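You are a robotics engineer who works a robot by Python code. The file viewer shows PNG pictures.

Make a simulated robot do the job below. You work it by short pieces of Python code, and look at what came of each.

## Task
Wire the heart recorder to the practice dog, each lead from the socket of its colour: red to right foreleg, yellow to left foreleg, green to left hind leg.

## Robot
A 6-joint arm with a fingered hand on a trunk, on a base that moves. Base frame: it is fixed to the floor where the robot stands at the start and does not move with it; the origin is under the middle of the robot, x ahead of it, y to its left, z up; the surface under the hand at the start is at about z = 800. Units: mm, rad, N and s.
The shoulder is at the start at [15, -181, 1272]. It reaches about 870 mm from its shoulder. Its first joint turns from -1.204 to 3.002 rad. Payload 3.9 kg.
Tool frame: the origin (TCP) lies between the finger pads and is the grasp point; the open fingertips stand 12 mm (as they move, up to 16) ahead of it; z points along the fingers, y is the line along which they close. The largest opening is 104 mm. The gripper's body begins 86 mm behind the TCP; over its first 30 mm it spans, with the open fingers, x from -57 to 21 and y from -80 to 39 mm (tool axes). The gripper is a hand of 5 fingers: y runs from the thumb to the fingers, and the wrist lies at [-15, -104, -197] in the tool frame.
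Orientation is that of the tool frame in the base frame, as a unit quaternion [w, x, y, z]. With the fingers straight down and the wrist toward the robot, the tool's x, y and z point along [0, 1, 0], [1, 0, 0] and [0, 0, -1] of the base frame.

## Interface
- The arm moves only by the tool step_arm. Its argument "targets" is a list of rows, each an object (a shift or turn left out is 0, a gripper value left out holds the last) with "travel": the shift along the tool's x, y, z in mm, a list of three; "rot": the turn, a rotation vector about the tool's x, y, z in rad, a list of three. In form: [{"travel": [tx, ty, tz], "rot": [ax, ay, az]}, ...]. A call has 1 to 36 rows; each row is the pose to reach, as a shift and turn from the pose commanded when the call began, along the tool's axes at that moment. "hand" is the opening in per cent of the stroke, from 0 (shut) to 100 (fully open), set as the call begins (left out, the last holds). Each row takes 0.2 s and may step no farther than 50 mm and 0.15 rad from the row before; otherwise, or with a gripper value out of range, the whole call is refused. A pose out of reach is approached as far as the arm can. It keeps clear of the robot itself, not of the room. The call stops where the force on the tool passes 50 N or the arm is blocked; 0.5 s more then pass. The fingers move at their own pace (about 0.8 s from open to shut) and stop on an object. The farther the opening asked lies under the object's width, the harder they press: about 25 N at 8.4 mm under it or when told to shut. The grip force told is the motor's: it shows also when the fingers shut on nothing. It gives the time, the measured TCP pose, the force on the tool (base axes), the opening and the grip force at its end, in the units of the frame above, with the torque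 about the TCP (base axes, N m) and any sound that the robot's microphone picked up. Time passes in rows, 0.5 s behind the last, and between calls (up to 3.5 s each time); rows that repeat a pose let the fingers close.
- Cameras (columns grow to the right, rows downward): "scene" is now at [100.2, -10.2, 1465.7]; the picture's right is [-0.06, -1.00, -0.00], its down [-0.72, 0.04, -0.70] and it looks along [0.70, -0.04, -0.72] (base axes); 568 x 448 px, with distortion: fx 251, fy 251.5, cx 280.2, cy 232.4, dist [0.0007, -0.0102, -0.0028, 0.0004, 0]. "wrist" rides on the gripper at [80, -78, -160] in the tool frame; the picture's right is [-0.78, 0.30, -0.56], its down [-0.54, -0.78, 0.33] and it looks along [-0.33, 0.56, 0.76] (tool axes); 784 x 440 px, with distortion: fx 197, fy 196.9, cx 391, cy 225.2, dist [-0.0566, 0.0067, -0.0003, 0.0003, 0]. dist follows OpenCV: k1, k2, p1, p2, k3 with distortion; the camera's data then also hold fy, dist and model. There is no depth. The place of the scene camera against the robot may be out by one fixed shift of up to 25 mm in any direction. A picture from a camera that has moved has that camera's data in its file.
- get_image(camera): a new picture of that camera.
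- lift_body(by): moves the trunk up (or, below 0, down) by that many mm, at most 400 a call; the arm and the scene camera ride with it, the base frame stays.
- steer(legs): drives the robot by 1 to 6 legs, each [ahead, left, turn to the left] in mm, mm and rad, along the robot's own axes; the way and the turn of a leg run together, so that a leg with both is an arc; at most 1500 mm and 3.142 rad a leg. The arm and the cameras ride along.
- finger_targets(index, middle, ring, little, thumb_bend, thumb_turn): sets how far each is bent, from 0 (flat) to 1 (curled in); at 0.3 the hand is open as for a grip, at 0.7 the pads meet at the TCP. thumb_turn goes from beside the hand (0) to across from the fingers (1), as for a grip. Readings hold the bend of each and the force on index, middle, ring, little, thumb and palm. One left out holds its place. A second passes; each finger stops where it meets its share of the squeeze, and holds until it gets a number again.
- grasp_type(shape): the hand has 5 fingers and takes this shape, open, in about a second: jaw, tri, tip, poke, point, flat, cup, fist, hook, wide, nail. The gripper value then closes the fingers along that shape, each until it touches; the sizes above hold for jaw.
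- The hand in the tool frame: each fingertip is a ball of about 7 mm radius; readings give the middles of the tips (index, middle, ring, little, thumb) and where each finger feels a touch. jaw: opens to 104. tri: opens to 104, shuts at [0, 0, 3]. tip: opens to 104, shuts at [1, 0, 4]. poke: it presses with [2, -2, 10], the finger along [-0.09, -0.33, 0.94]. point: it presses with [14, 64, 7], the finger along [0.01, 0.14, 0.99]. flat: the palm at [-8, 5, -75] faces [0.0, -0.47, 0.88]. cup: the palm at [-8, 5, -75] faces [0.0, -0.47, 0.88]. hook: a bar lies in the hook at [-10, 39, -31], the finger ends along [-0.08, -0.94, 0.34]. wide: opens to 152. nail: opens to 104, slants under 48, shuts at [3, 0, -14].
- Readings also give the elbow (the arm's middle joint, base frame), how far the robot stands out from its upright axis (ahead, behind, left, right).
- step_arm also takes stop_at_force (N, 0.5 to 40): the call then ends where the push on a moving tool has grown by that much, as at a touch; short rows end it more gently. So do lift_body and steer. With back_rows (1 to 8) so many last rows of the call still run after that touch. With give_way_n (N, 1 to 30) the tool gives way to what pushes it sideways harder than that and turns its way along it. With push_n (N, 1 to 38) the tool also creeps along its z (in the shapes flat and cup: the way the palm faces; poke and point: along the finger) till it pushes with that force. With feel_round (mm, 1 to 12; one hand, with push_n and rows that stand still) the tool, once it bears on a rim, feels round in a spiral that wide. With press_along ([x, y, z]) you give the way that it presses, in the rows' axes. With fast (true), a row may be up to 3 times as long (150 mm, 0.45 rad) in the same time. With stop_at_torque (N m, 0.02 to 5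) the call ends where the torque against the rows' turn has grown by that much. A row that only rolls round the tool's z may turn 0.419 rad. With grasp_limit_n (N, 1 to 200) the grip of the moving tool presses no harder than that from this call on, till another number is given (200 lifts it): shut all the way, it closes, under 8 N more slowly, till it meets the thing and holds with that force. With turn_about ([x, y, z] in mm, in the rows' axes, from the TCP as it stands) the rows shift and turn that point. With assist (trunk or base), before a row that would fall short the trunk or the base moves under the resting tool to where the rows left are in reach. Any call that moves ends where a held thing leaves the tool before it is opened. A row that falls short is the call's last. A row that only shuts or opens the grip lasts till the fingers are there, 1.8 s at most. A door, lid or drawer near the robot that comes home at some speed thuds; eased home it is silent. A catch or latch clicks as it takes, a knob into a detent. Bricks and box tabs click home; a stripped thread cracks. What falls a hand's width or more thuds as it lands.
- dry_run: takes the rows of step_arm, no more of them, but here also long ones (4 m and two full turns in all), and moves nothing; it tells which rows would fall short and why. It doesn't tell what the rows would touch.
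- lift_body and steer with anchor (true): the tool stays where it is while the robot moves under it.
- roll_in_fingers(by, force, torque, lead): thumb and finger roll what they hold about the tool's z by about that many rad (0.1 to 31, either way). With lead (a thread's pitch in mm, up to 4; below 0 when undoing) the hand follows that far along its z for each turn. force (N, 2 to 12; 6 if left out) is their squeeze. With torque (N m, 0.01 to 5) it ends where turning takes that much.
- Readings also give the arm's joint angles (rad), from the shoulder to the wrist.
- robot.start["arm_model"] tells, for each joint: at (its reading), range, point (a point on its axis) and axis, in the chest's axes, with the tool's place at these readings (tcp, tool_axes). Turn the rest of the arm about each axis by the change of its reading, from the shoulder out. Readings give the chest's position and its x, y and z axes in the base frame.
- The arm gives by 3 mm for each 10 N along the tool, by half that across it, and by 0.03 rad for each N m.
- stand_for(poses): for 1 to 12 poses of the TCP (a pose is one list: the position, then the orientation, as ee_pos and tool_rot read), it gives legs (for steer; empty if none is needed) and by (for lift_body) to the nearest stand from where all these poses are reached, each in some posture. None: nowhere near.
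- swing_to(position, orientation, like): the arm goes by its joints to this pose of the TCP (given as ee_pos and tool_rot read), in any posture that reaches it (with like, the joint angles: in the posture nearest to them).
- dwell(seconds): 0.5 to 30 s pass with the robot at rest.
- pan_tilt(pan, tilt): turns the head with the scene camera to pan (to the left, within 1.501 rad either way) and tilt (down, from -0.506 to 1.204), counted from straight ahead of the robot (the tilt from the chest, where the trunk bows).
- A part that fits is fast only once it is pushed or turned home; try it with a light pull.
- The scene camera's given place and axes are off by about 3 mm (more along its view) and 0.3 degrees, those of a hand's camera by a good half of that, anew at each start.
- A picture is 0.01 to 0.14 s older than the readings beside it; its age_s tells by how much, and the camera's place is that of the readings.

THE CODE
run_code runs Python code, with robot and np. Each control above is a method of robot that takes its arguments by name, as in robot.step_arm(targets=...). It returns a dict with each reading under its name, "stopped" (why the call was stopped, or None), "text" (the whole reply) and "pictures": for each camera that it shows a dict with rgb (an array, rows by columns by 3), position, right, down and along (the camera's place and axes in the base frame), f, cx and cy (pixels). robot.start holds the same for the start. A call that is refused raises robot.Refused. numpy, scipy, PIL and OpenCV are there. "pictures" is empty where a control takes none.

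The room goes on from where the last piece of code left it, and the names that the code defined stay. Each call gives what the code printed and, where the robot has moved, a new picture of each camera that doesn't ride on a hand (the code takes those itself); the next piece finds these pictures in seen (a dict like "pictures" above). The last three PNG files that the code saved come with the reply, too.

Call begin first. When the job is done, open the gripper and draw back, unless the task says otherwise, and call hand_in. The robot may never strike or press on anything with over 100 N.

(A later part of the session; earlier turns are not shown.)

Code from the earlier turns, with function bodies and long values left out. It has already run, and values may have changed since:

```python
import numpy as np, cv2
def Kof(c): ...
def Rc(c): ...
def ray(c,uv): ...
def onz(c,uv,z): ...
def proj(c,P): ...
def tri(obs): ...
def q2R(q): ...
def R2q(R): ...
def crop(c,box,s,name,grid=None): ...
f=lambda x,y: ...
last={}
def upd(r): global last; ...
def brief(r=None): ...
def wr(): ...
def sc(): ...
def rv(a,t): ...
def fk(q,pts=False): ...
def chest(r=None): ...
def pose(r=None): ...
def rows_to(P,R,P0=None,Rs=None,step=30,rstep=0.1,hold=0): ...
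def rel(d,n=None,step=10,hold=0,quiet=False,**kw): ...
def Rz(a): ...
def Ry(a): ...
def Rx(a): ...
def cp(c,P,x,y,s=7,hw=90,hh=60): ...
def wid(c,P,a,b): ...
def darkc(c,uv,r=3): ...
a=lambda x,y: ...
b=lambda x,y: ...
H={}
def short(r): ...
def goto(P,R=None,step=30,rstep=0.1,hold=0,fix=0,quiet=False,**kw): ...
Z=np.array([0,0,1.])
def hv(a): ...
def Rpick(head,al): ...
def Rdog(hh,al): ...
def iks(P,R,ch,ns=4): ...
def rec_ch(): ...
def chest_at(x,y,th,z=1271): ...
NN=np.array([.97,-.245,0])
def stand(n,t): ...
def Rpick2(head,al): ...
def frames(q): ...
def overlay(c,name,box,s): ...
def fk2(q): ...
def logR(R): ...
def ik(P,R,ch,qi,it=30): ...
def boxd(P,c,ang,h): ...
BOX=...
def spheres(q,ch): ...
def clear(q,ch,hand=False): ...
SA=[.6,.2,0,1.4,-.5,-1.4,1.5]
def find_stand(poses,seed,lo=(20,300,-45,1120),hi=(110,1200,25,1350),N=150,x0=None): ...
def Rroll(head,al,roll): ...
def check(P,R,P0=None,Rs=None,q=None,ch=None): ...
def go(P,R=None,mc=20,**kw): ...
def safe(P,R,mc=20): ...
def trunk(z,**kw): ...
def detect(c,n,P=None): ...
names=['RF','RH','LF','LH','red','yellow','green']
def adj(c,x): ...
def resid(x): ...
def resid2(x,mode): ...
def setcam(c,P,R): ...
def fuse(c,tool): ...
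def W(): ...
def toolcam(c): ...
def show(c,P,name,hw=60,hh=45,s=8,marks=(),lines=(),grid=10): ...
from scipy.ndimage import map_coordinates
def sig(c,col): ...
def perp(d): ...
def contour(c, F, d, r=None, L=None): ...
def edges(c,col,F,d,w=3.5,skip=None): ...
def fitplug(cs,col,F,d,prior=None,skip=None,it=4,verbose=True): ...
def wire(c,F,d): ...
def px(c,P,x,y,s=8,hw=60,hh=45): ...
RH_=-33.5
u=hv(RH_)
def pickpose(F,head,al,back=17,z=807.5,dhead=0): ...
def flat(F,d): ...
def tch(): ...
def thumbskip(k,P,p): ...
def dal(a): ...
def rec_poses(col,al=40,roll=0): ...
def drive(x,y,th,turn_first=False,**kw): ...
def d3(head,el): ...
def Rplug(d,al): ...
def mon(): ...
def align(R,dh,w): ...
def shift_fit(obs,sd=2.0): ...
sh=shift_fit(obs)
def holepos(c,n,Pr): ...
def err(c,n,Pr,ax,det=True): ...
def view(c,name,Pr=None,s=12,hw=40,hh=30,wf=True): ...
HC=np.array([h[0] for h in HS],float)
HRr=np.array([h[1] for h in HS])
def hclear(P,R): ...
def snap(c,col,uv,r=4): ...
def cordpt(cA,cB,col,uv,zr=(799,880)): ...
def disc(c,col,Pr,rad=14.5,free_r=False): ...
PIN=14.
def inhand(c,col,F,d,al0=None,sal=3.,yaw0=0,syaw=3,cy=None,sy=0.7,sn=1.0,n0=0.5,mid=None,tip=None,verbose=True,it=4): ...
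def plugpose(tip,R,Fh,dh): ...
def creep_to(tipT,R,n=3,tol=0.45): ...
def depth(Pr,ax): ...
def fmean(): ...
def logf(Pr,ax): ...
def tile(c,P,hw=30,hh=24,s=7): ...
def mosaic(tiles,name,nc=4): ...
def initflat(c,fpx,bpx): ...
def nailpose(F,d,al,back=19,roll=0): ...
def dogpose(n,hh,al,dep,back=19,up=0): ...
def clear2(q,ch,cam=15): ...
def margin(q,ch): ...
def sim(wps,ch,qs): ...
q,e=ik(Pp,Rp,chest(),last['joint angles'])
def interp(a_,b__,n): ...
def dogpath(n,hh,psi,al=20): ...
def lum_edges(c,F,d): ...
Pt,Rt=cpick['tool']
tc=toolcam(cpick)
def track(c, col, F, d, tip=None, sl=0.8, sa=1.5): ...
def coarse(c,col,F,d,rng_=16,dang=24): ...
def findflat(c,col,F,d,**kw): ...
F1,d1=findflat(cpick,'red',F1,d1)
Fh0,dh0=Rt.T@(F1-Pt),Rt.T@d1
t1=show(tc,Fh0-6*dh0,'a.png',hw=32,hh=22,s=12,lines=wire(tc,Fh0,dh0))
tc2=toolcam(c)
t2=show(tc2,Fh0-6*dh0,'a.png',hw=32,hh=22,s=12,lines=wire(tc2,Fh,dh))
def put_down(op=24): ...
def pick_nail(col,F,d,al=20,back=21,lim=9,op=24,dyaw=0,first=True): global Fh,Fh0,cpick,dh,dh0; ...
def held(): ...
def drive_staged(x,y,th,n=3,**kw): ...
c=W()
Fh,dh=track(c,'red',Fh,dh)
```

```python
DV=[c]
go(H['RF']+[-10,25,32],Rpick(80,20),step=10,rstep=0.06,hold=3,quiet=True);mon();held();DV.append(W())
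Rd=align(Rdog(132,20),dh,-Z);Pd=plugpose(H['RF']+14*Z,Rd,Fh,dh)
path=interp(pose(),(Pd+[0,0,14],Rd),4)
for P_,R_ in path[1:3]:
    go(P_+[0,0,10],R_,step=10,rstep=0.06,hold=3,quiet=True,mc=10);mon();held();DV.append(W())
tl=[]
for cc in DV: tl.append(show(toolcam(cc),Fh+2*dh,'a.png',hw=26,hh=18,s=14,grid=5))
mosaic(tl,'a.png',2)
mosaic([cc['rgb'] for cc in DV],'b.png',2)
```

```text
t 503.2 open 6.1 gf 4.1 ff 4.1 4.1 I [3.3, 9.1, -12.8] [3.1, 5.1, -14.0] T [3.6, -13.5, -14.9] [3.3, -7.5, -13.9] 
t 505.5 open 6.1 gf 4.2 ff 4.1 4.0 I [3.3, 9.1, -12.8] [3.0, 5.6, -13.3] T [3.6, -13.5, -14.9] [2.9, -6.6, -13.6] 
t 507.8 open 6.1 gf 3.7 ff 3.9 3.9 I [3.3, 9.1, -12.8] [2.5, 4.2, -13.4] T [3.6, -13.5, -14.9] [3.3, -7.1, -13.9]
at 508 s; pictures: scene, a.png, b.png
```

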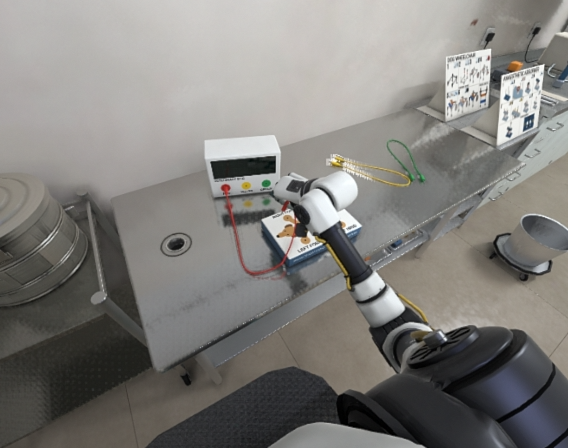

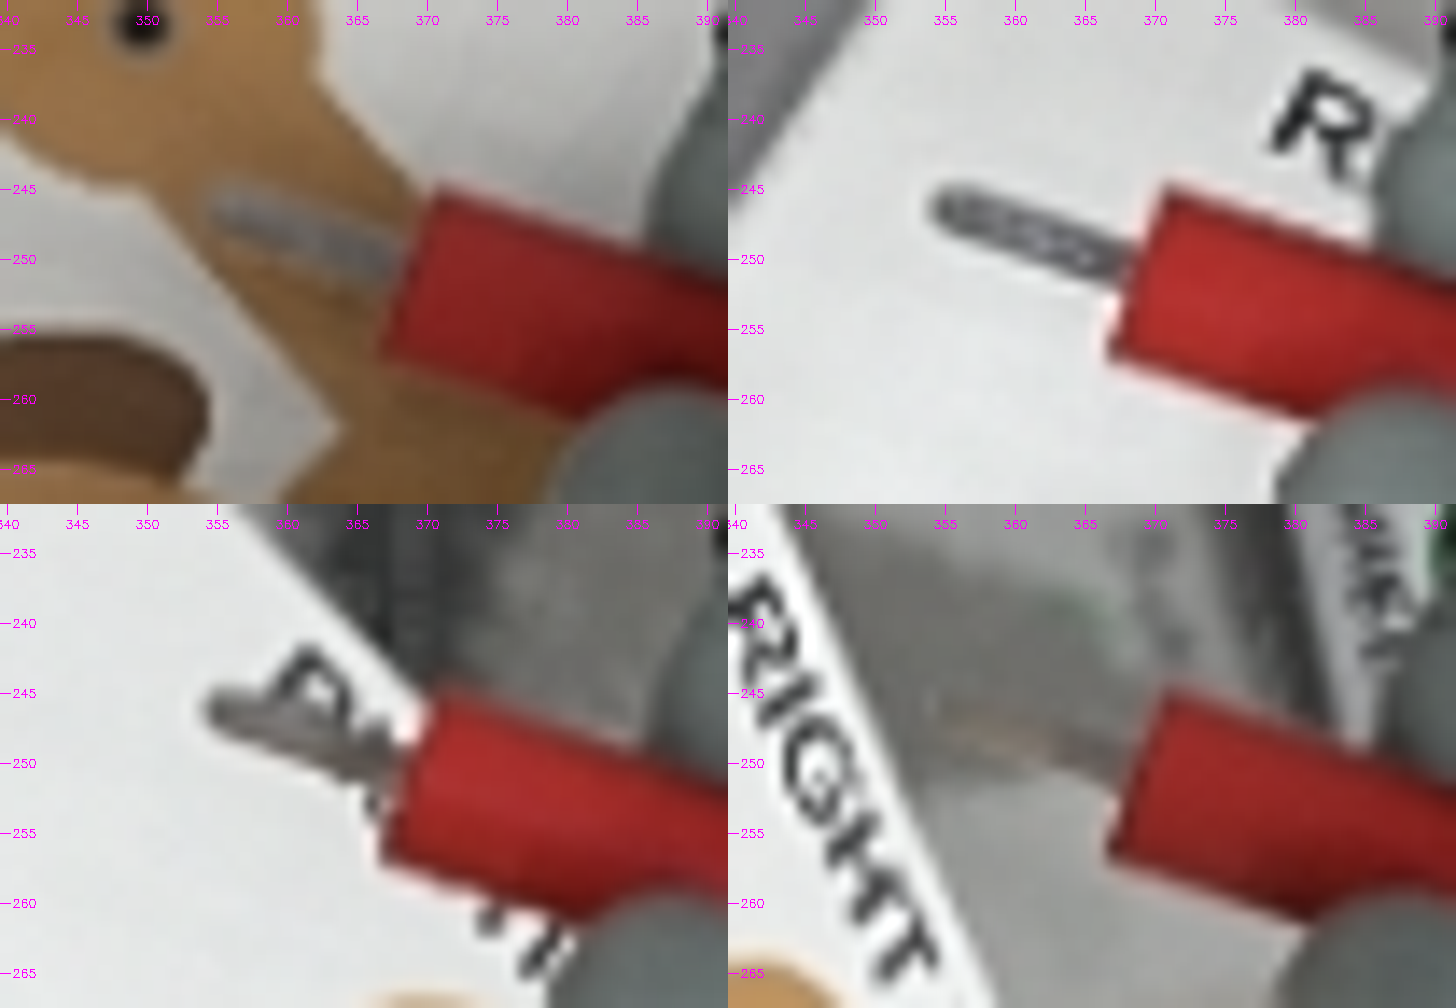

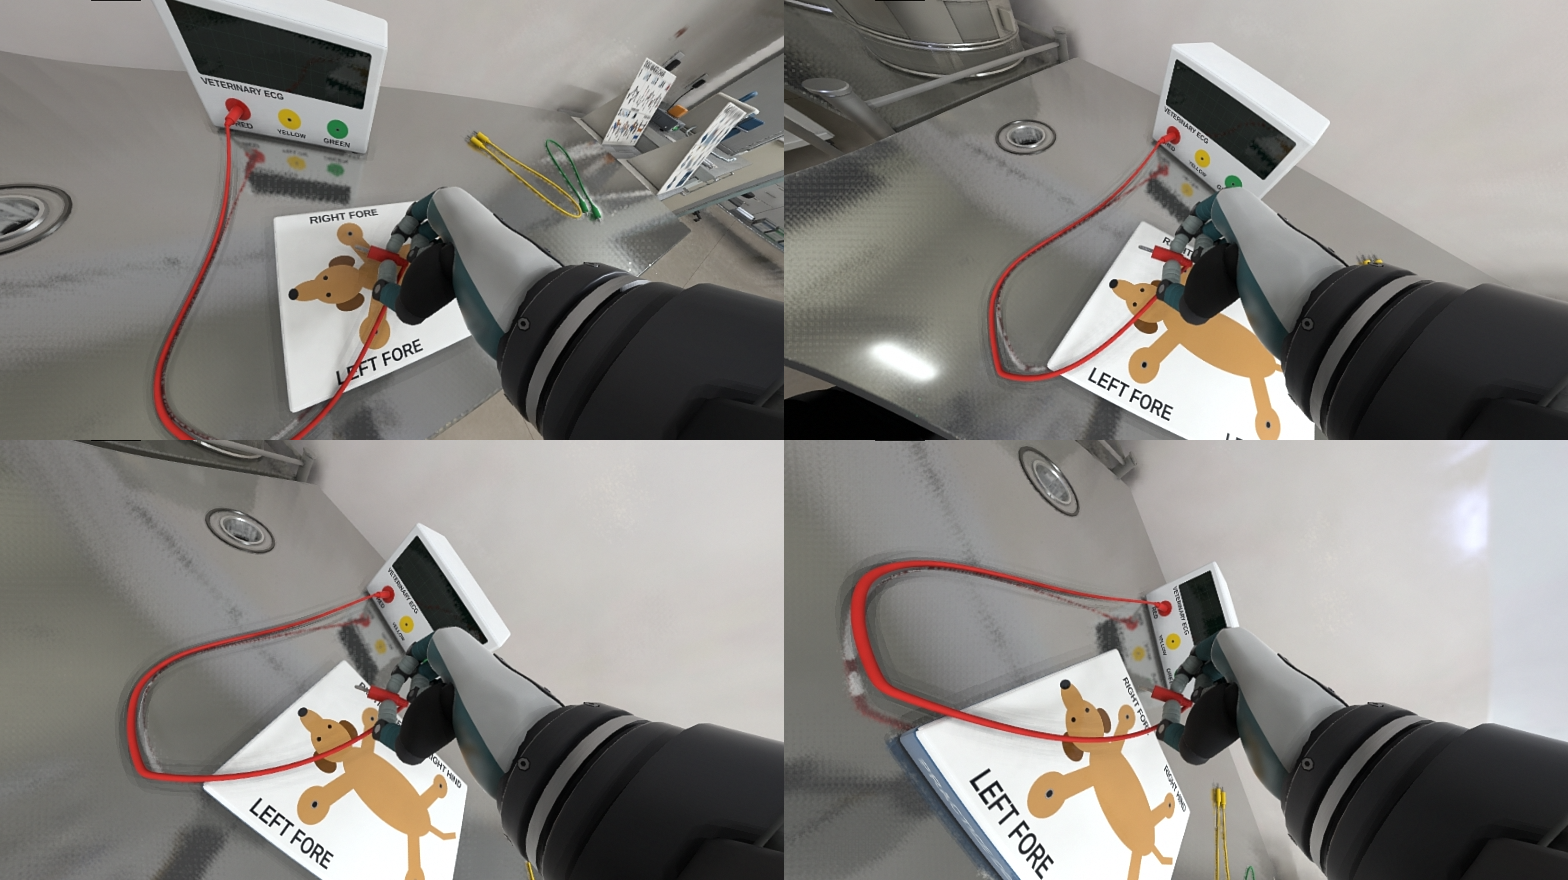

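```python
tc=toolcam(DV[1]);tp=np.array(px(tc,Fh+2*dh,229,211,s=14,hw=26,hh=18));print(tp)
Fh,dh=track(DV[1],'red',Fh0,dh0,tip=tp)
obs=[(DV[i],n,detect(DV[i],n)) for i,ns in {0:'RF yellow green',1:'LF LH yellow',2:'RF LF RH LH yellow',3:'RF LF RH yellow'}.items() for n in ns.split()]
sh=shift_fit(obs);Hd=H['RF']+sh;print(Hd)
Rd=align(Rdog(134,20),dh,-Z);Pd=plugpose(Hd+14*Z,Rd,Fh,dh)
q=check(Pd-22*Z,Rd);print(q,hclear(Pd-22*Z,Rd))
go(Pd+20*Z,Rd,step=10,rstep=0.06,hold=3,quiet=True,mc=10);mon();held();DV.append(W())
go(Pd,Rd,step=5,hold=3,quiet=True,mc=10,stop_at_force=3);mon();held();c=W();DV.append(c)
Pt,Rt=c['tool'];show(c,Hd+15*Z,'w.png',hw=50,hh=36,s=10,lines=wire(c,Pt+Rt@Fh,Rt@dh)+[[Hd,Hd+14*Z]],marks=[Hd])
err(c,'RF',Hd,-Z,det=False)
```

```text
[355.893 246.607]
track F [21.637 -3.762 -5.334] alpha 19.6 yaw -3.9 tip moved [-0.3 -0.9  0.5] pts 16
Traceback (most recent call last):
  File "code81", line 4, in <module>
    obs=[(DV[i],n,detect(DV[i],n)) for i,ns in {0:'RF yellow green',1:'LF LH yellow',2:'RF LF RH LH yellow',3:'RF LF RH yellow'}.items() for n in ns.split()]
                  ~~~~~~^^^^^^^^^
  File "code18", line 13, in detect
    return np.array([u+(wgt*xx).sum()/wgt.sum(),v+(wgt*yy).sum()/wgt.sum()])
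                        ~~~^~~
ValueError: operands could not be broadcast together with shapes (9,17) (17,17)
at 508 s; pictures: none, as the robot has not moved
```

```python
def mkobs(spec,VV):
    o=[]
    for i,ns in spec.items():
        for n in ns.split():
            try: o.append((VV[i],n,detect(VV[i],n)))
            except Exception as e: print('skip',i,n)
    return o
obs=mkobs({0:'RF yellow green',1:'LF LH yellow',2:'RF LF RH LH yellow',3:'RF LF RH yellow'},DV)
sh=shift_fit(obs);Hd=H['RF']+sh;print(Hd)
Rd=align(Rdog(134,20),dh,-Z);Pd=plugpose(Hd+14*Z,Rd,Fh,dh)
q=check(Pd-22*Z,Rd);print(q,hclear(Pd-22*Z,Rd))
go(Pd+20*Z,Rd,step=10,rstep=0.06,hold=3,quiet=True,mc=10);mon();held();DV.append(W())
go(Pd,Rd,step=5,hold=3,quiet=True,mc=10,stop_at_force=3);mon();held();c=W();DV.append(c)
Pt,Rt=c['tool'];show(c,Hd+15*Z,'w.png',hw=50,hh=36,s=10,lines=wire(c,Pt+Rt@Fh,Rt@dh)+[[Hd,Hd+14*Z]],marks=[Hd])
err(c,'RF',Hd,-Z,det=False)
```

```text
skip 2 LH
shift [-1.309 -0.534 -0.054] res [-0.4 -1.2 -0.3 -1.1 -0.2 -1.2  0.3  0.1 -0.2  0.1  0.3  0.5 -1.3 -1.4  1.1  0.3  0.3  0.1  0.4  0.5 -0.3  0.1 -0.8 -0.  -0.5  0.  -0.1  0.4]
[745.799 558.447 843.218]
((14, 'table', 14), np.float64(8.146739121796275e-05), array([ 0.004,  0.441,  0.   ,  1.921,  0.519, -0.484, -1.368]), np.float64(0.1175390394369773)) {'rec': (149, 0), 'dog': (16, 10), 'table': (62, 1)}
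t 511.5 open 6.1 gf 4.4 ff 3.9 3.8 I [3.3, 9.1, -12.8] [3.3, 4.0, -12.6] T [3.6, -13.5, -14.9] [3.0, -6.8, -14.2] 
t 514.0 open 6.1 gf 3.4 ff 3.9 3.8 I [3.3, 9.1, -12.8] [3.2, 4.2, -13.2] T [3.6, -13.5, -14.9] [2.8, -7.8, -14.5] 
gap 15.2 lateral [-0.552  1.404  0.   ] | left 0.9 up 0.0 axis err 0.2 deg
at 514 s; pictures: scene, w.png
```

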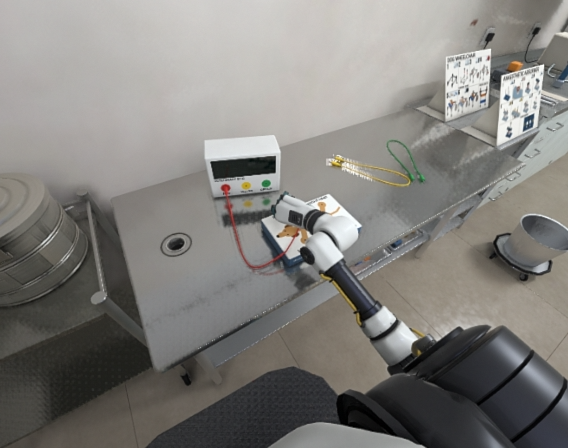

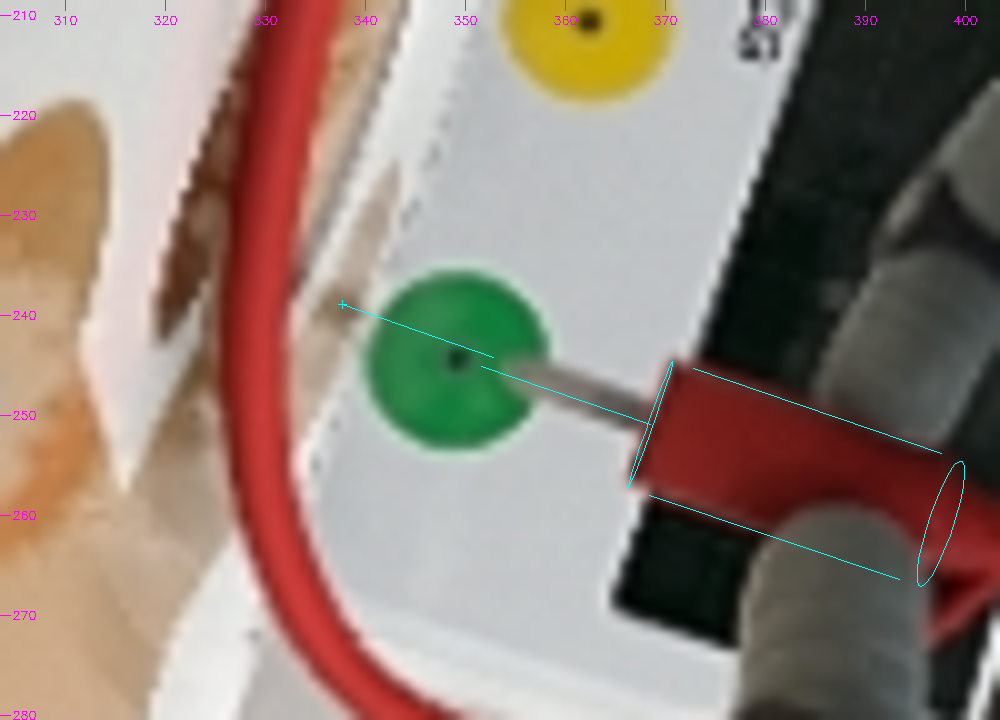

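```python
def tipnow(n=1):
    c=W();Pt,Rt=c['tool'];return Pt+Rt@(Fh+PIN*dh),c
def creep_to(tipT,ax,n=4,tol=0.6):
    es=[]
    for i in range(n):
        t,c=tipnow();e=tipT-t;el=e-(e@ax)*ax
        if np.linalg.norm(el)<tol and abs(e@ax)<1.5: break
        rel(e*(0.7 if np.linalg.norm(e)<2 else 1),step=4,hold=3,quiet=True,stop_at_force=3)
        if last['stopped']: break
    t,c=tipnow();e=tipT-t;print('residual',e.round(1));return c
c=creep_to(Hd+4*Z,-Z);held()
t1=show(c,Hd+10*Z,'w.png',hw=30,hh=24,s=12,marks=[Hd])
r=rel(-11*Z,step=0.6,stop_at_force=2,quiet=True);logf(Hd,-Z);mon()
c=W();t2=show(c,Hd+10*Z,'w.png',hw=30,hh=24,s=12,marks=[Hd]);mosaic([t1,t2],'w.png',2)
err(c,'RF',Hd,-Z,det=False)
```

```text
residual [-0.4 -0.1  0. ]
t 521.6 stop: stopped in row 18: the force on the tool changed by as much as was asked; the commanded pose now lies on the row's line, as far along as the tool got pos [755.5, 550.9, 871.9] x [-0.188  0.286 -0.94 ] z [ 0.668 -0.664 -0.336] F [0.4, -0.2, 1.0] T [0.01, 0.01, 0.01] open 5.2 gf 5.1 ff [4.7, 0.0, 0.1, 0.0, 4.5, 0.0] q [0.002, 0.436, 0.0, 1.941, 0.49, -0.503, -1.347]
    ['touch: [[3.4, 3.3, -11.7], -, -, -, [1.5, -7.4, -13.0]]', "joints allow a turn about the tool's z of: [0.349, -1.92]", "stopped in row 18: the force on the tool changed by as much as was asked; the commanded pose now lies on the row's line, as far along as the tool got"]
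depth 4.1 Fax 1.0 Flat [ 0.4 -0.2  0. ] T [0.01, 0.01, 0.01] ff [4.7, 0.0, 0.1, 0.0, 4.5, 0.0] gf 5.1 open 5.2  stopped in row 18: the force on the tool
t 521.6 open 5.2 gf 5.1 ff 4.7 4.5 I [3.3, 9.1, -12.8] [3.4, 3.3, -11.7] T [1.9, -12.9, -15.0] [1.5, -7.4, -13.0] stopped in row 18: the force on the tool changed by as much as was asked; the commanded pose now lies on the row's line, as far along as the tool got
gap -4.4 lateral [ 0.895 -0.634  0.   ] | left -0.0 up 0.0 axis err 0.2 deg
at 522 s; pictures: scene, w.png
```

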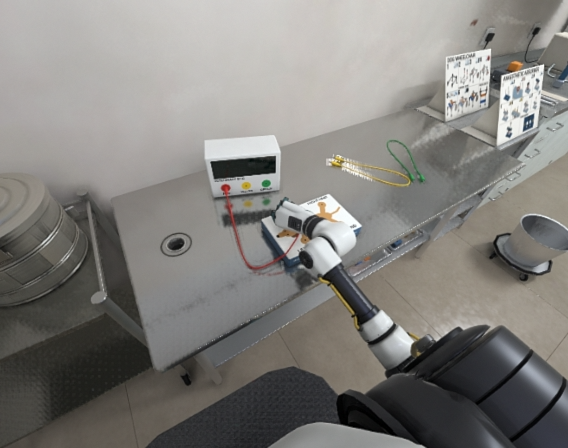

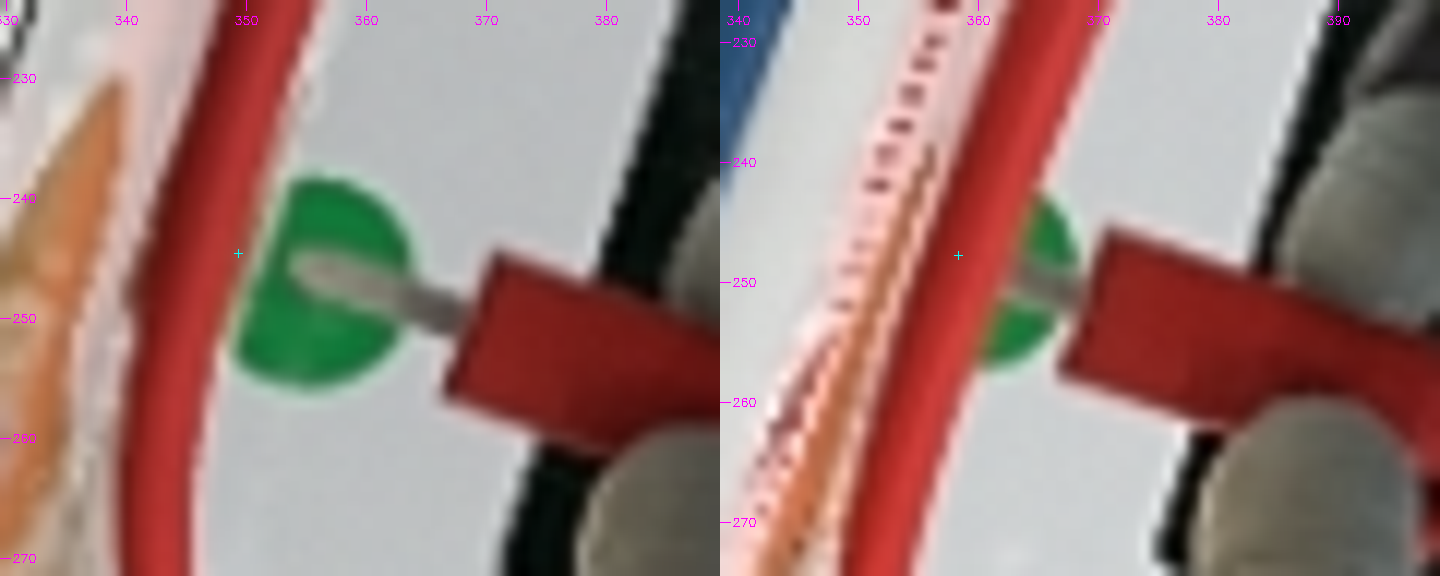

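```python
tl=[]
for i in range(6):
    rel(-1.3*Z,n=2,hold=3,quiet=True,stop_at_force=4);logf(Hd,-Z);print('    ',last['fingertips'][0],last['fingertips'][4])
    tl.append(tile(toolcam(W()),Fh-4*dh,hw=32,hh=22,s=7))
    if fmean()[2]>4.6 or last['opening']<2 or depth(Hd,-Z)>9: break
mosaic(tl,'a.png',3)
```

```text
depth 5.9 Fax 2.5 Flat [0.  0.4 0. ] T [0.04, 0.0, 0.0] ff [8.2, 0.0, 0.0, 0.1, 8.1, 0.0] gf 9.3 open 4.7  
     [3.2, 7.6, -12.5] [1.9, -12.9, -15.0]
depth 6.4 Fax 2.9 Flat [ 0.5 -0.4  0. ] T [0.03, 0.04, 0.0] ff [9.0, 0.1, 0.1, 0.0, 9.0, 0.0] gf 8.9 open 4.5  
     [2.7, 8.6, -12.1] [1.9, -12.9, -15.0]
depth 7.3 Fax 3.4 Flat [0.4 0.7 0. ] T [0.08, -0.01, -0.03] ff [9.3, 0.0, 0.0, 0.1, 8.4, 0.0] gf 8.3 open 4.5  
     [2.7, 8.6, -12.1] [1.9, -12.9, -15.0]
depth 8.4 Fax 2.6 Flat [0.3 0.1 0. ] T [0.01, -0.02, -0.03] ff [9.1, 0.0, 0.0, 0.0, 8.9, 0.0] gf 9.1 open 4.5  
     [2.7, 8.6, -12.1] [1.9, -12.9, -15.0]
depth 9.0 Fax 3.6 Flat [0.2 0.4 0. ] T [0.07, 0.07, 0.0] ff [9.1, 0.0, 0.0, 0.0, 9.2, 0.1] gf 9.0 open 4.5  
     [2.7, 8.6, -12.1] [1.9, -13.1, -13.4]
depth 9.5 Fax 5.8 Flat [0.2 0.7 0. ] T [0.05, 0.08, -0.04] ff [9.5, 0.0, 0.0, 0.1, 9.3, 0.0] gf 9.1 open 4.6  
     [2.7, 8.6, -12.1] [1.9, -13.1, -13.4]
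at 529 s; pictures: scene, a.png
```

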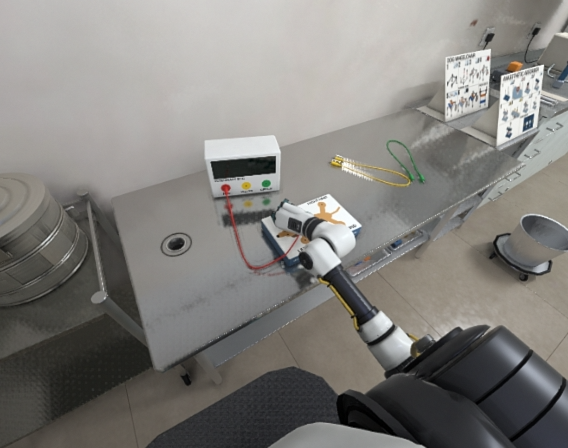

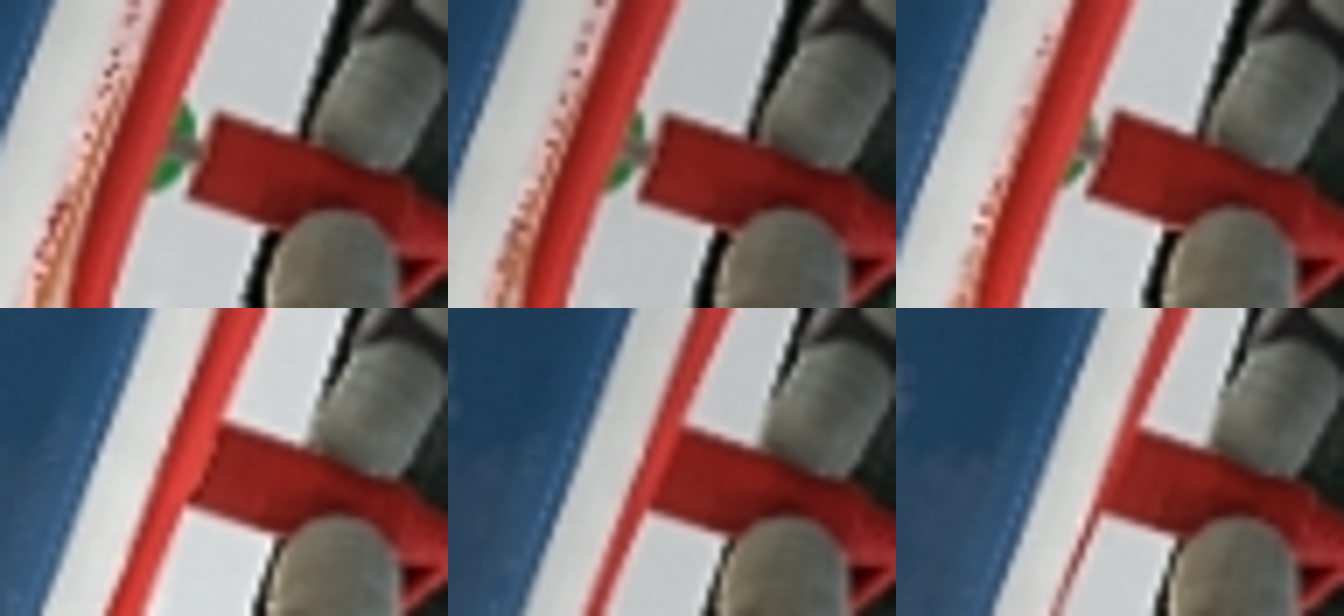

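```python
def push_home(Pr,ax,fmax=19,n=12,stp=1.5):
    snapped=False
    for i in range(n):
        rel(stp*ax,n=2,hold=3,quiet=True,stop_at_force=8);logf(Pr,ax)
        if 'snap' in str(last.get('heard','')): snapped=True
        f=-fmean()@ax
        if f>fmax or last['opening']<2 or (snapped and f>11): break
    print('snapped',snapped,last['fingertips'][0],last['fingertips'][4]);return snapped
upd(robot.step_arm(targets=[{}]*5,hand=0,grasp_limit_n=20));mon()
print(clear(np.array(last['joint angles']),chest()))
push_home(Hd,-Z)
c=W();show(c,Hd+15*Z,'w.png',hw=40,hh=30,s=10)
```

```text
t 530.4 open 4.1 gf 20.0 ff 20.5 19.6 I [3.8, 7.6, -13.1] [2.4, 4.2, -10.9] T [0.2, -12.5, -14.5] [1.6, -6.7, -11.9] 
(12, 'table', 14)
depth 11.4 Fax 4.7 Flat [-1.3 -0.4  0. ] T [0.01, 0.07, 0.01] ff [20.3, 0.0, 0.1, 0.0, 19.6, 0.0] gf 20.2 open 4.1  
depth 11.3 Fax 6.6 Flat [-0.1 -0.1  0. ] T [0.04, 0.11, -0.01] ff [20.7, 0.0, 0.1, 0.1, 19.3, 0.0] gf 20.3 open 4.1  
depth 11.7 Fax 7.4 Flat [-0.8 -0.7  0. ] T [0.03, 0.09, 0.0] ff [20.5, 0.1, 0.0, 0.1, 19.8, 0.0] gf 20.2 open 4.1  
depth 12.8 Fax 8.7 Flat [-1.4 -0.7  0. ] T [0.05, 0.1, 0.04] ff [20.0, 0.0, 0.0, 0.0, 20.6, 0.0] gf 19.3 open 4.1  
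depth 13.3 Fax 10.3 Flat [-1.8 -1.1  0. ] T [0.06, 0.13, 0.03] ff [19.7, 0.1, 0.1, 0.0, 20.9, 0.1] gf 20.1 open 4.1  
depth 14.0 Fax 11.7 Flat [-2.1 -1.7  0. ] T [0.08, 0.11, 0.03] ff [19.4, 0.0, 0.0, 0.0, 21.0, 0.0] gf 20.3 open 4.1  
depth 14.4 Fax 12.8 Flat [-2.1 -1.9  0. ] T [0.06, 0.11, 0.05] ff [19.1, 0.0, 0.1, 0.0, 21.1, 0.1] gf 19.6 open 4.1  
depth 17.9 Fax 9.0 Flat [-1.4  0.8  0. ] T [0.09, 0.09, 0.01] ff [19.9, 0.1, 0.0, 0.1, 19.8, 0.0] gf 20.0 open 4.2 snap 
depth 18.1 Fax 11.6 Flat [-3.  -0.2  0. ] T [0.1, 0.11, 0.01] ff [19.8, 0.1, 0.0, 0.1, 21.2, 0.0] gf 19.7 open 4.6  
snapped True [3.8, 7.6, -13.1] [-0.8, -11.5, -16.1]
at 541 s; pictures: scene, w.png
```

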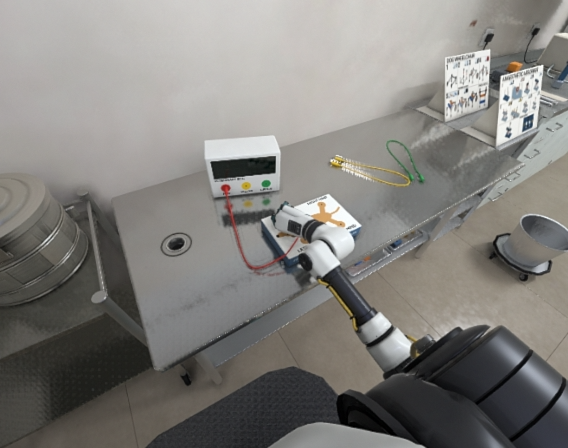

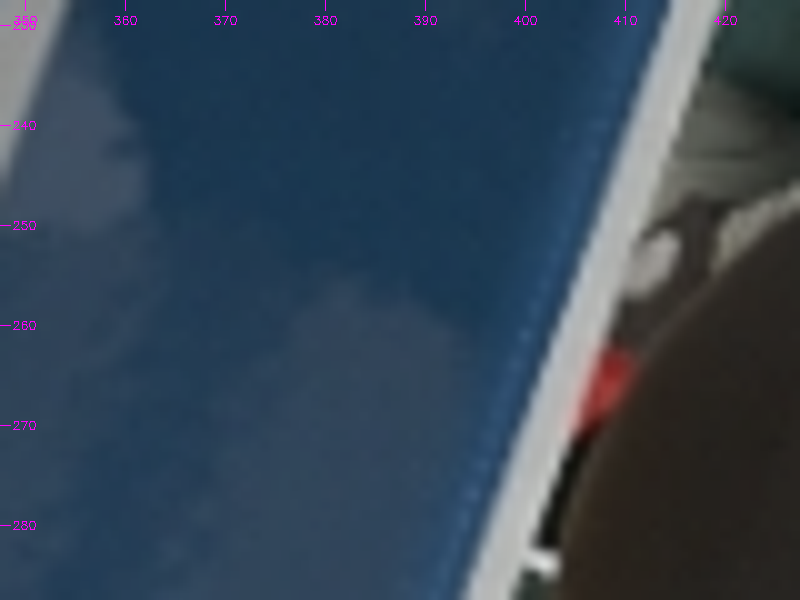

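```python
def pull_test(Pr,ax,f=3.2):
    for i in range(14):
        rel(-1.5*ax,n=2,hold=2,quiet=True,stop_at_force=6)
        if fmean()@ax>f or last['opening']<2: break
    logf(Pr,ax)
    rel(1.5*ax,n=2,hold=2,quiet=True)
pull_test(Hd,-Z)
upd(robot.step_arm(targets=[{}]*6,hand=34));brief()
R_=pose()[1]
rel(-R_[:,2]*35+6*Z,step=5,stop_at_force=3)
rel(50*Z,step=10,stop_at_force=3,quiet=True)
go([700,560,930],align(Rdog(110,60),dal(60),-Z),hold=2,quiet=True)
c=W();crop(c,(100,60,600,440),3,'w.png',20);show(c,Hd+15*Z,'v0.png',hw=40,hh=30,s=10,lines=wire(c,Hd,-Z)[:4])
```

```text
depth 15.6 Fax -5.2 Flat [-1.7 -0.6  0. ] T [-0.11, -0.01, 0.0] ff [19.6, 0.1, 0.0, 0.0, 20.0, 0.0] gf 19.8 open 3.9  
t 551.4 stop: None pos [755.1, 551.2, 859.7] x [-0.186  0.285 -0.94 ] z [ 0.668 -0.665 -0.333] F [-0.6, 0.2, 0.5] T [-0.01, -0.04, 0.0] open 35.6 gf 0.2 ff [0.0, 0.1, 0.0, 0.1, 0.0, 0.1] q [-0.003, 0.424, 0.0, 1.915, 0.51, -0.475, -1.384]
    ['mean force: [-0.45, -0.01, -0.34]', "joints allow a turn about the tool's z of: [0.349, -1.92]"]
t 554.3 stop: None pos [733.8, 574.1, 878.0] x [-0.186  0.285 -0.94 ] z [ 0.668 -0.665 -0.333] F [0.5, 0.0, -0.5] T [0.01, 0.03, 0.02] open 35.5 gf 0.0 ff [0.1, 0.0, 0.1, 0.0, 0.0, 0.0] q [-0.087, 0.428, 0.0, 2.046, 0.4, -0.508, -1.271]
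    ["joints allow a turn about the tool's z of: [0.349, -1.92]"]
at 559 s; pictures: scene, w.png, v0.png
```

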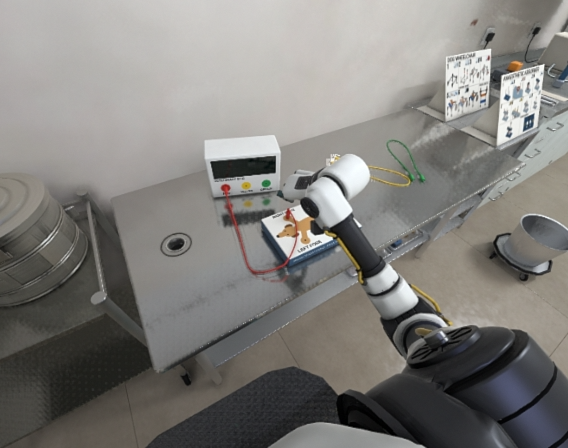

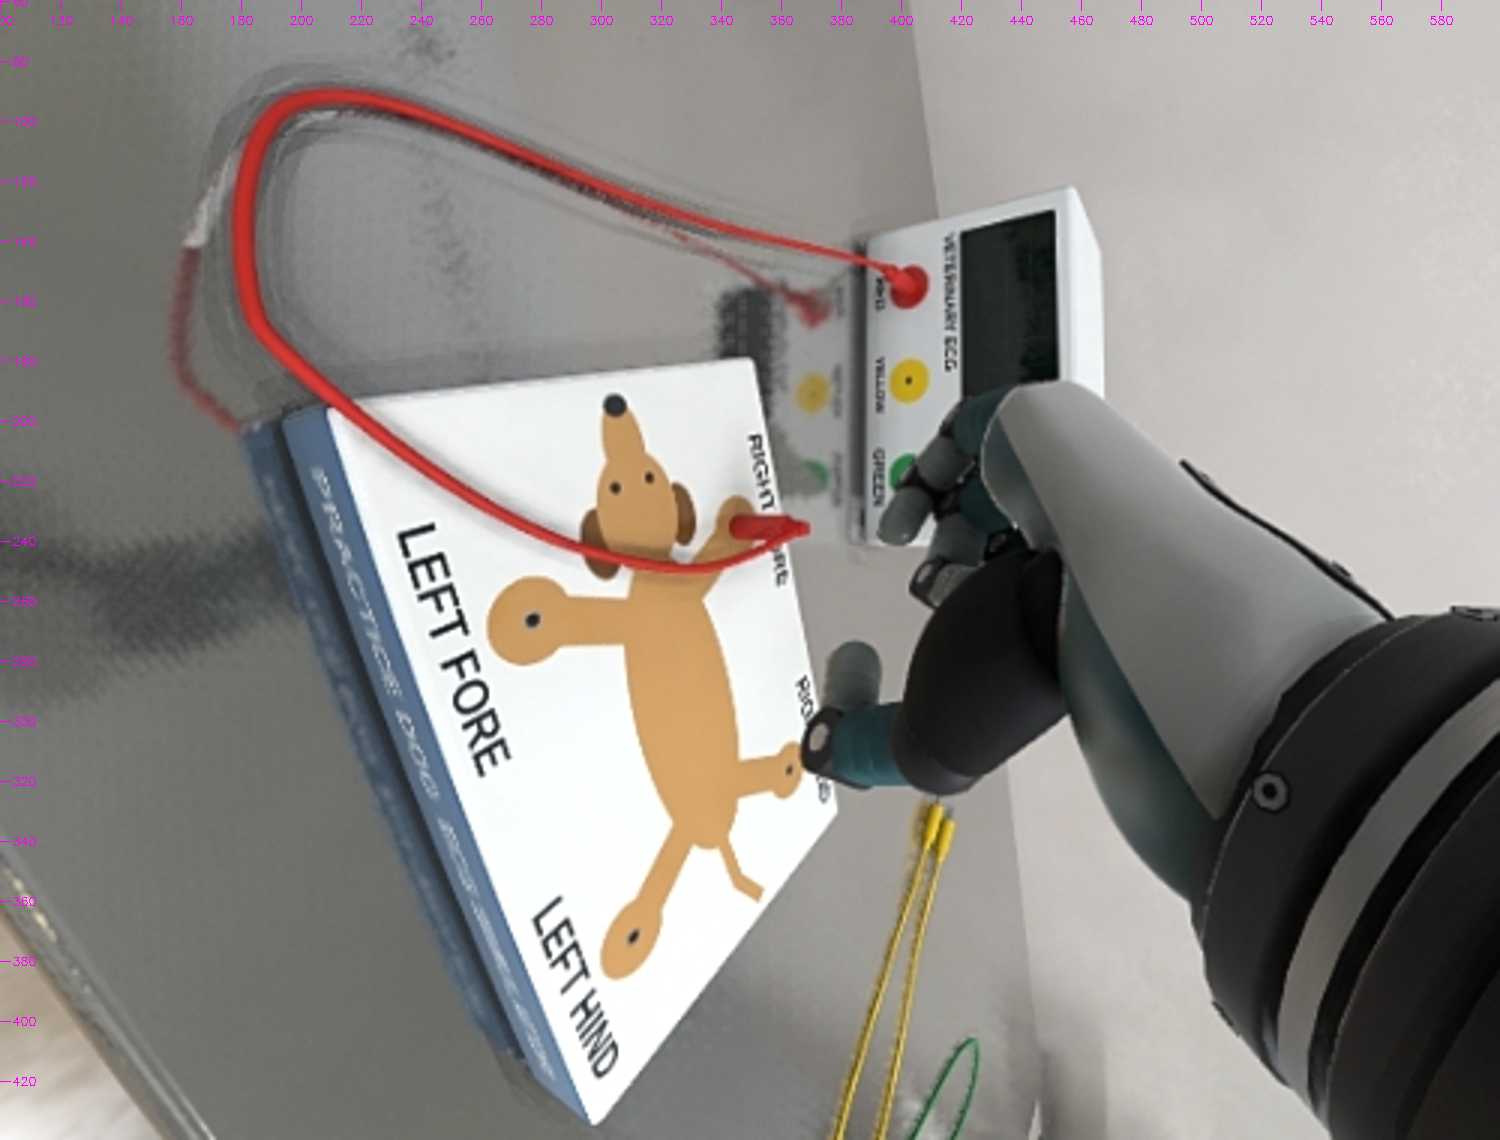

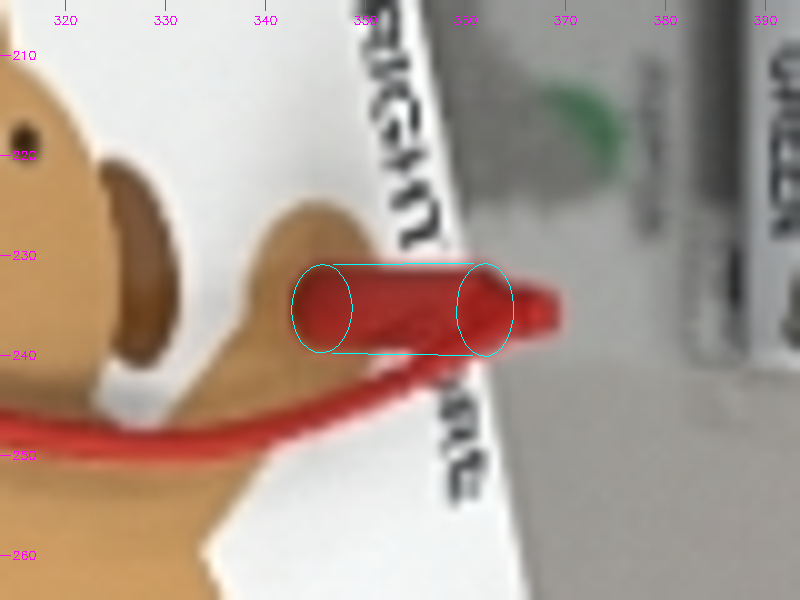

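```python
for n in names: H[n]=H[n]+0.5*sh*[1,1,0]
BOX['pRF']=(H['RF']+19*Z,0,np.array([7,7,21]));BOX['pR']=(H['red']-20*u,RH_,np.array([20,7,7]))
def hclear(P,R):
    C=P+HC@R.T;out={}
    for n in BOX:
        if n=='wall': continue
        dd=boxd(C,*BOX[n])-HRr
        if n=='table': dd[[0,10]]=99
        out[n]=(round(dd.min()),int(dd.argmin()))
    return out
go([740,540,950],Rpick(70,10),quiet=True)
bY=find_stand([nailpose(np.array([862,168,806.]),hv(20),20),(np.array([800,130,900.]),Rpick(40,15))],SA,N=150,lo=(40,450,-20,1190),hi=(85,800,10,1260))
drive_staged(*stand(70,820),-3,n=2)
go([780,330,950],Rpick(45,15),quiet=True)
drive(*stand(*bY[1][:2]),bY[1][2])
trunk(bY[1][3],anchor=True)
go([820,110,880],Rpick(30,15),hold=3,quiet=True);c=W();crop(c,(100,60,600,440),3,'w.png',20)
```

```text
margin 1.30 n,t,th,z [  64.  633.    8. 1242.] xy [217. 598.]
      [ 0.48  0.41  1.05 -0.17 -1.02  1.45] (52, 'table', 13)
      [ 0.29  0.76  1.53  0.33 -1.24  1.1 ] (164, 'table', 13)
base [265.6, 780.4, -0.052] n 66 [793.5, 394.2, 951.2] None False None
t 570.1 stop: None pos [808.4, 251.1, 950.3] x [0.537 0.803 0.259] z [ 0.147  0.213 -0.966] F [0.9, 1.1, -0.4] T [-0.05, -0.02, -0.01] open 35.5 gf 0.0 ff [0.1, 0.0, 0.0, 0.0, 0.0, 0.1] q [0.459, 0.628, 0.0, 1.876, 0.354, -1.604, 0.904]
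base [217.7, 597.9, 0.142] n 65 [584.0, 301.0, 294.0, 499.0]
chest [201.2, 588.9, 1239.4] [808.8, 252.5, 950.1] None False
at 573 s; pictures: scene, w.png
```

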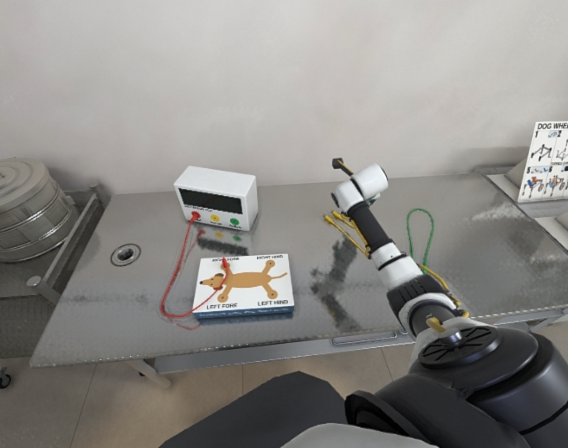

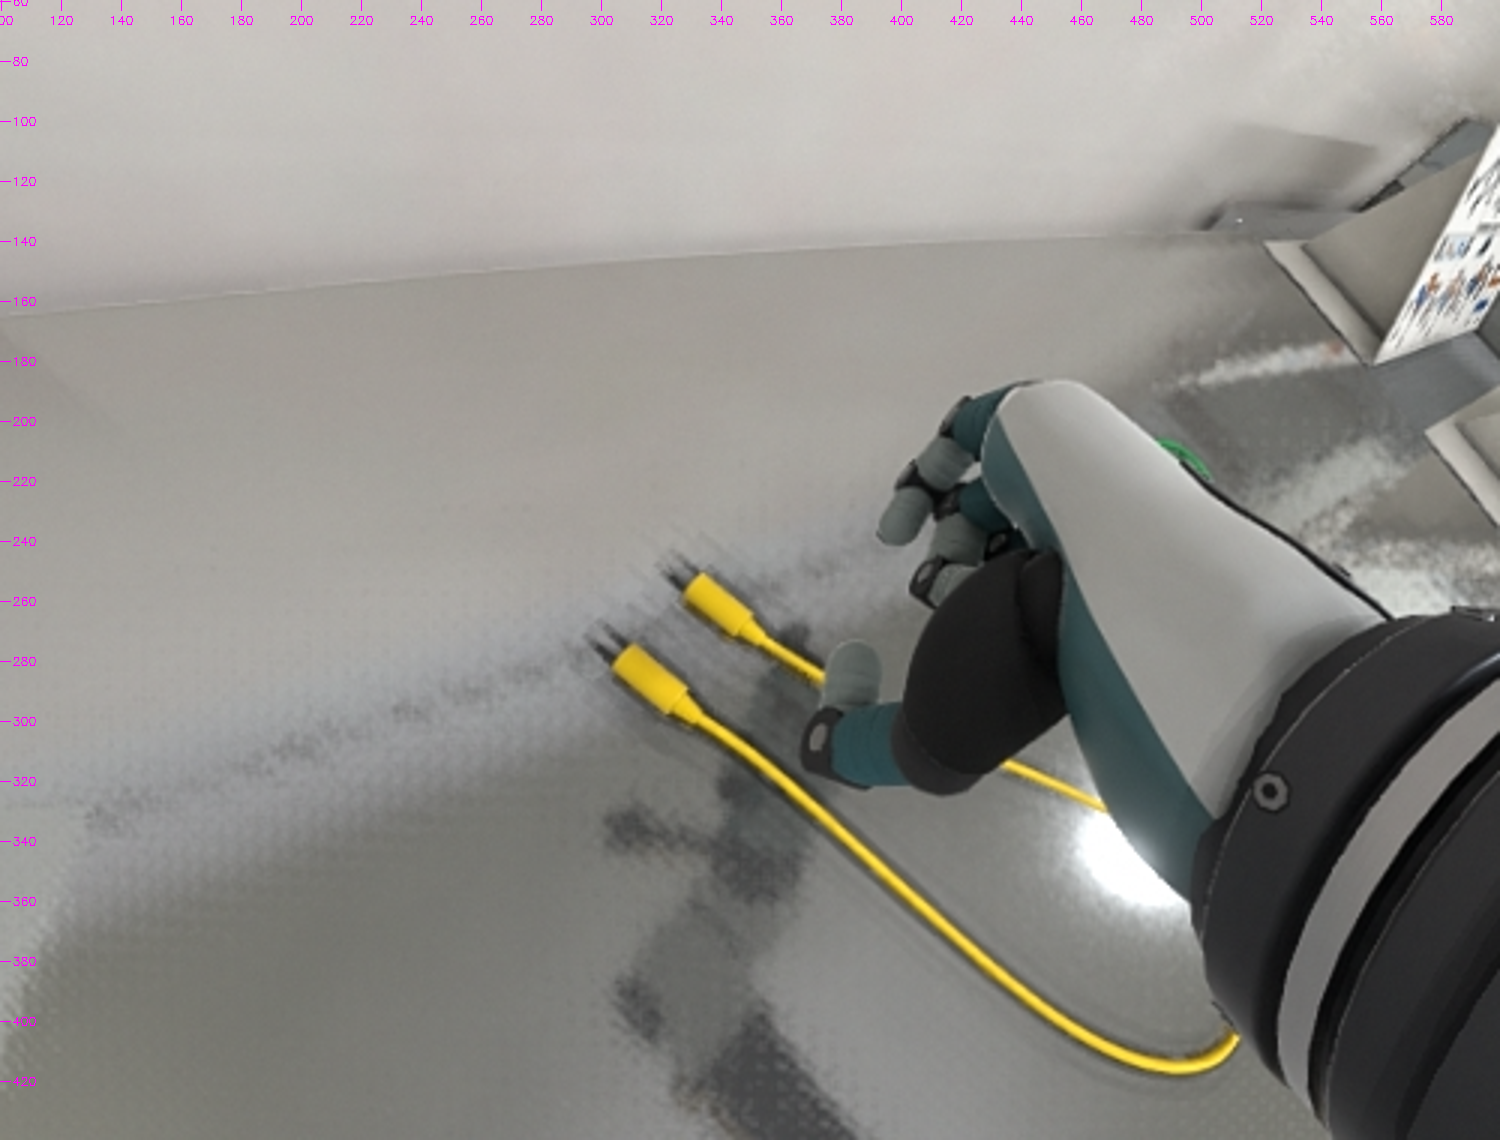

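```python
F,d=initflat(c,(100+623/3-.5,60+657/3-.5),(100+677/3-.5,60+700/3-.5))
F,d=findflat(c,'yellow',F,d,rng_=4,dang=9)
c=pick_nail('yellow',F,d,dyaw=3,back=20,op=22)
upd(robot.dwell(seconds=3));mon()
```

```text
len 27.0
fit F [860.729 166.276 805.992] d [ 0.967  0.255 -0.001] head 14.7 elev -0.0 n [22] rms 0.08 bias -0.10
fit F [861.401 166.695 805.991] d [ 0.968  0.253 -0.   ] head 14.6 elev -0.0 n [15] rms 0.08 bias -0.09
t 579.9 stop: stopped in row 3: the force on the tool changed by as much as was asked; the commanded pose now lies on the row's line, as far along as the tool got pos [847.3, 159.4, 802.4] x [0.896 0.282 0.342] z [ 0.328  0.1   -0.94 ] F [-0.3, 0.4, 1.5] T [-0.05, -0.04, 0.0] open 23.1 gf 0.0 ff [1.7, 0.0, 0.0, 0.1, 0.1, 0.0] q [0.469, 0.407, 0.0, 1.117, -0.199, -1.103, 1.482]
    ['touch: [[-2.6, 36.3, -14.0], -, -, -, -]', "joints allow a turn about the tool's z of: [0.873, -1.92]", "stopped in row 3: the force on the tool changed by as much as was asked; the commanded pose now lies on the row's line, as far along as the tool got"]
Traceback (most recent call last):
  File "code88", line 4, in <module>
    c=pick_nail('yellow',F,d,dyaw=3,back=20,op=22)
  File "code78", line 23, in pick_nail
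    go(Pp+[0,0,4],Rp,step=4,rstep=0.05,hold=3,stop_at_force=3,quiet=True)
    ~~^^^^^^^^^^^^^^^^^^^^^^^^^^^^^^^^^^^^^^^^^^^^^^^^^^^^^^^^^^^^^^^^^^^
  File "code16", line 24, in go
    return goto(P,R,**kw)
  File "code11", line 10, in goto
    if r['stopped'] or short(r): brief(); raise RuntimeError('stopped/short')
                                          ^^^^^^^^^^^^^^^^^^^^^^^^^^^^^^^^^^^
RuntimeError: stopped/short
at 580 s; pictures: scene, v0.png
```

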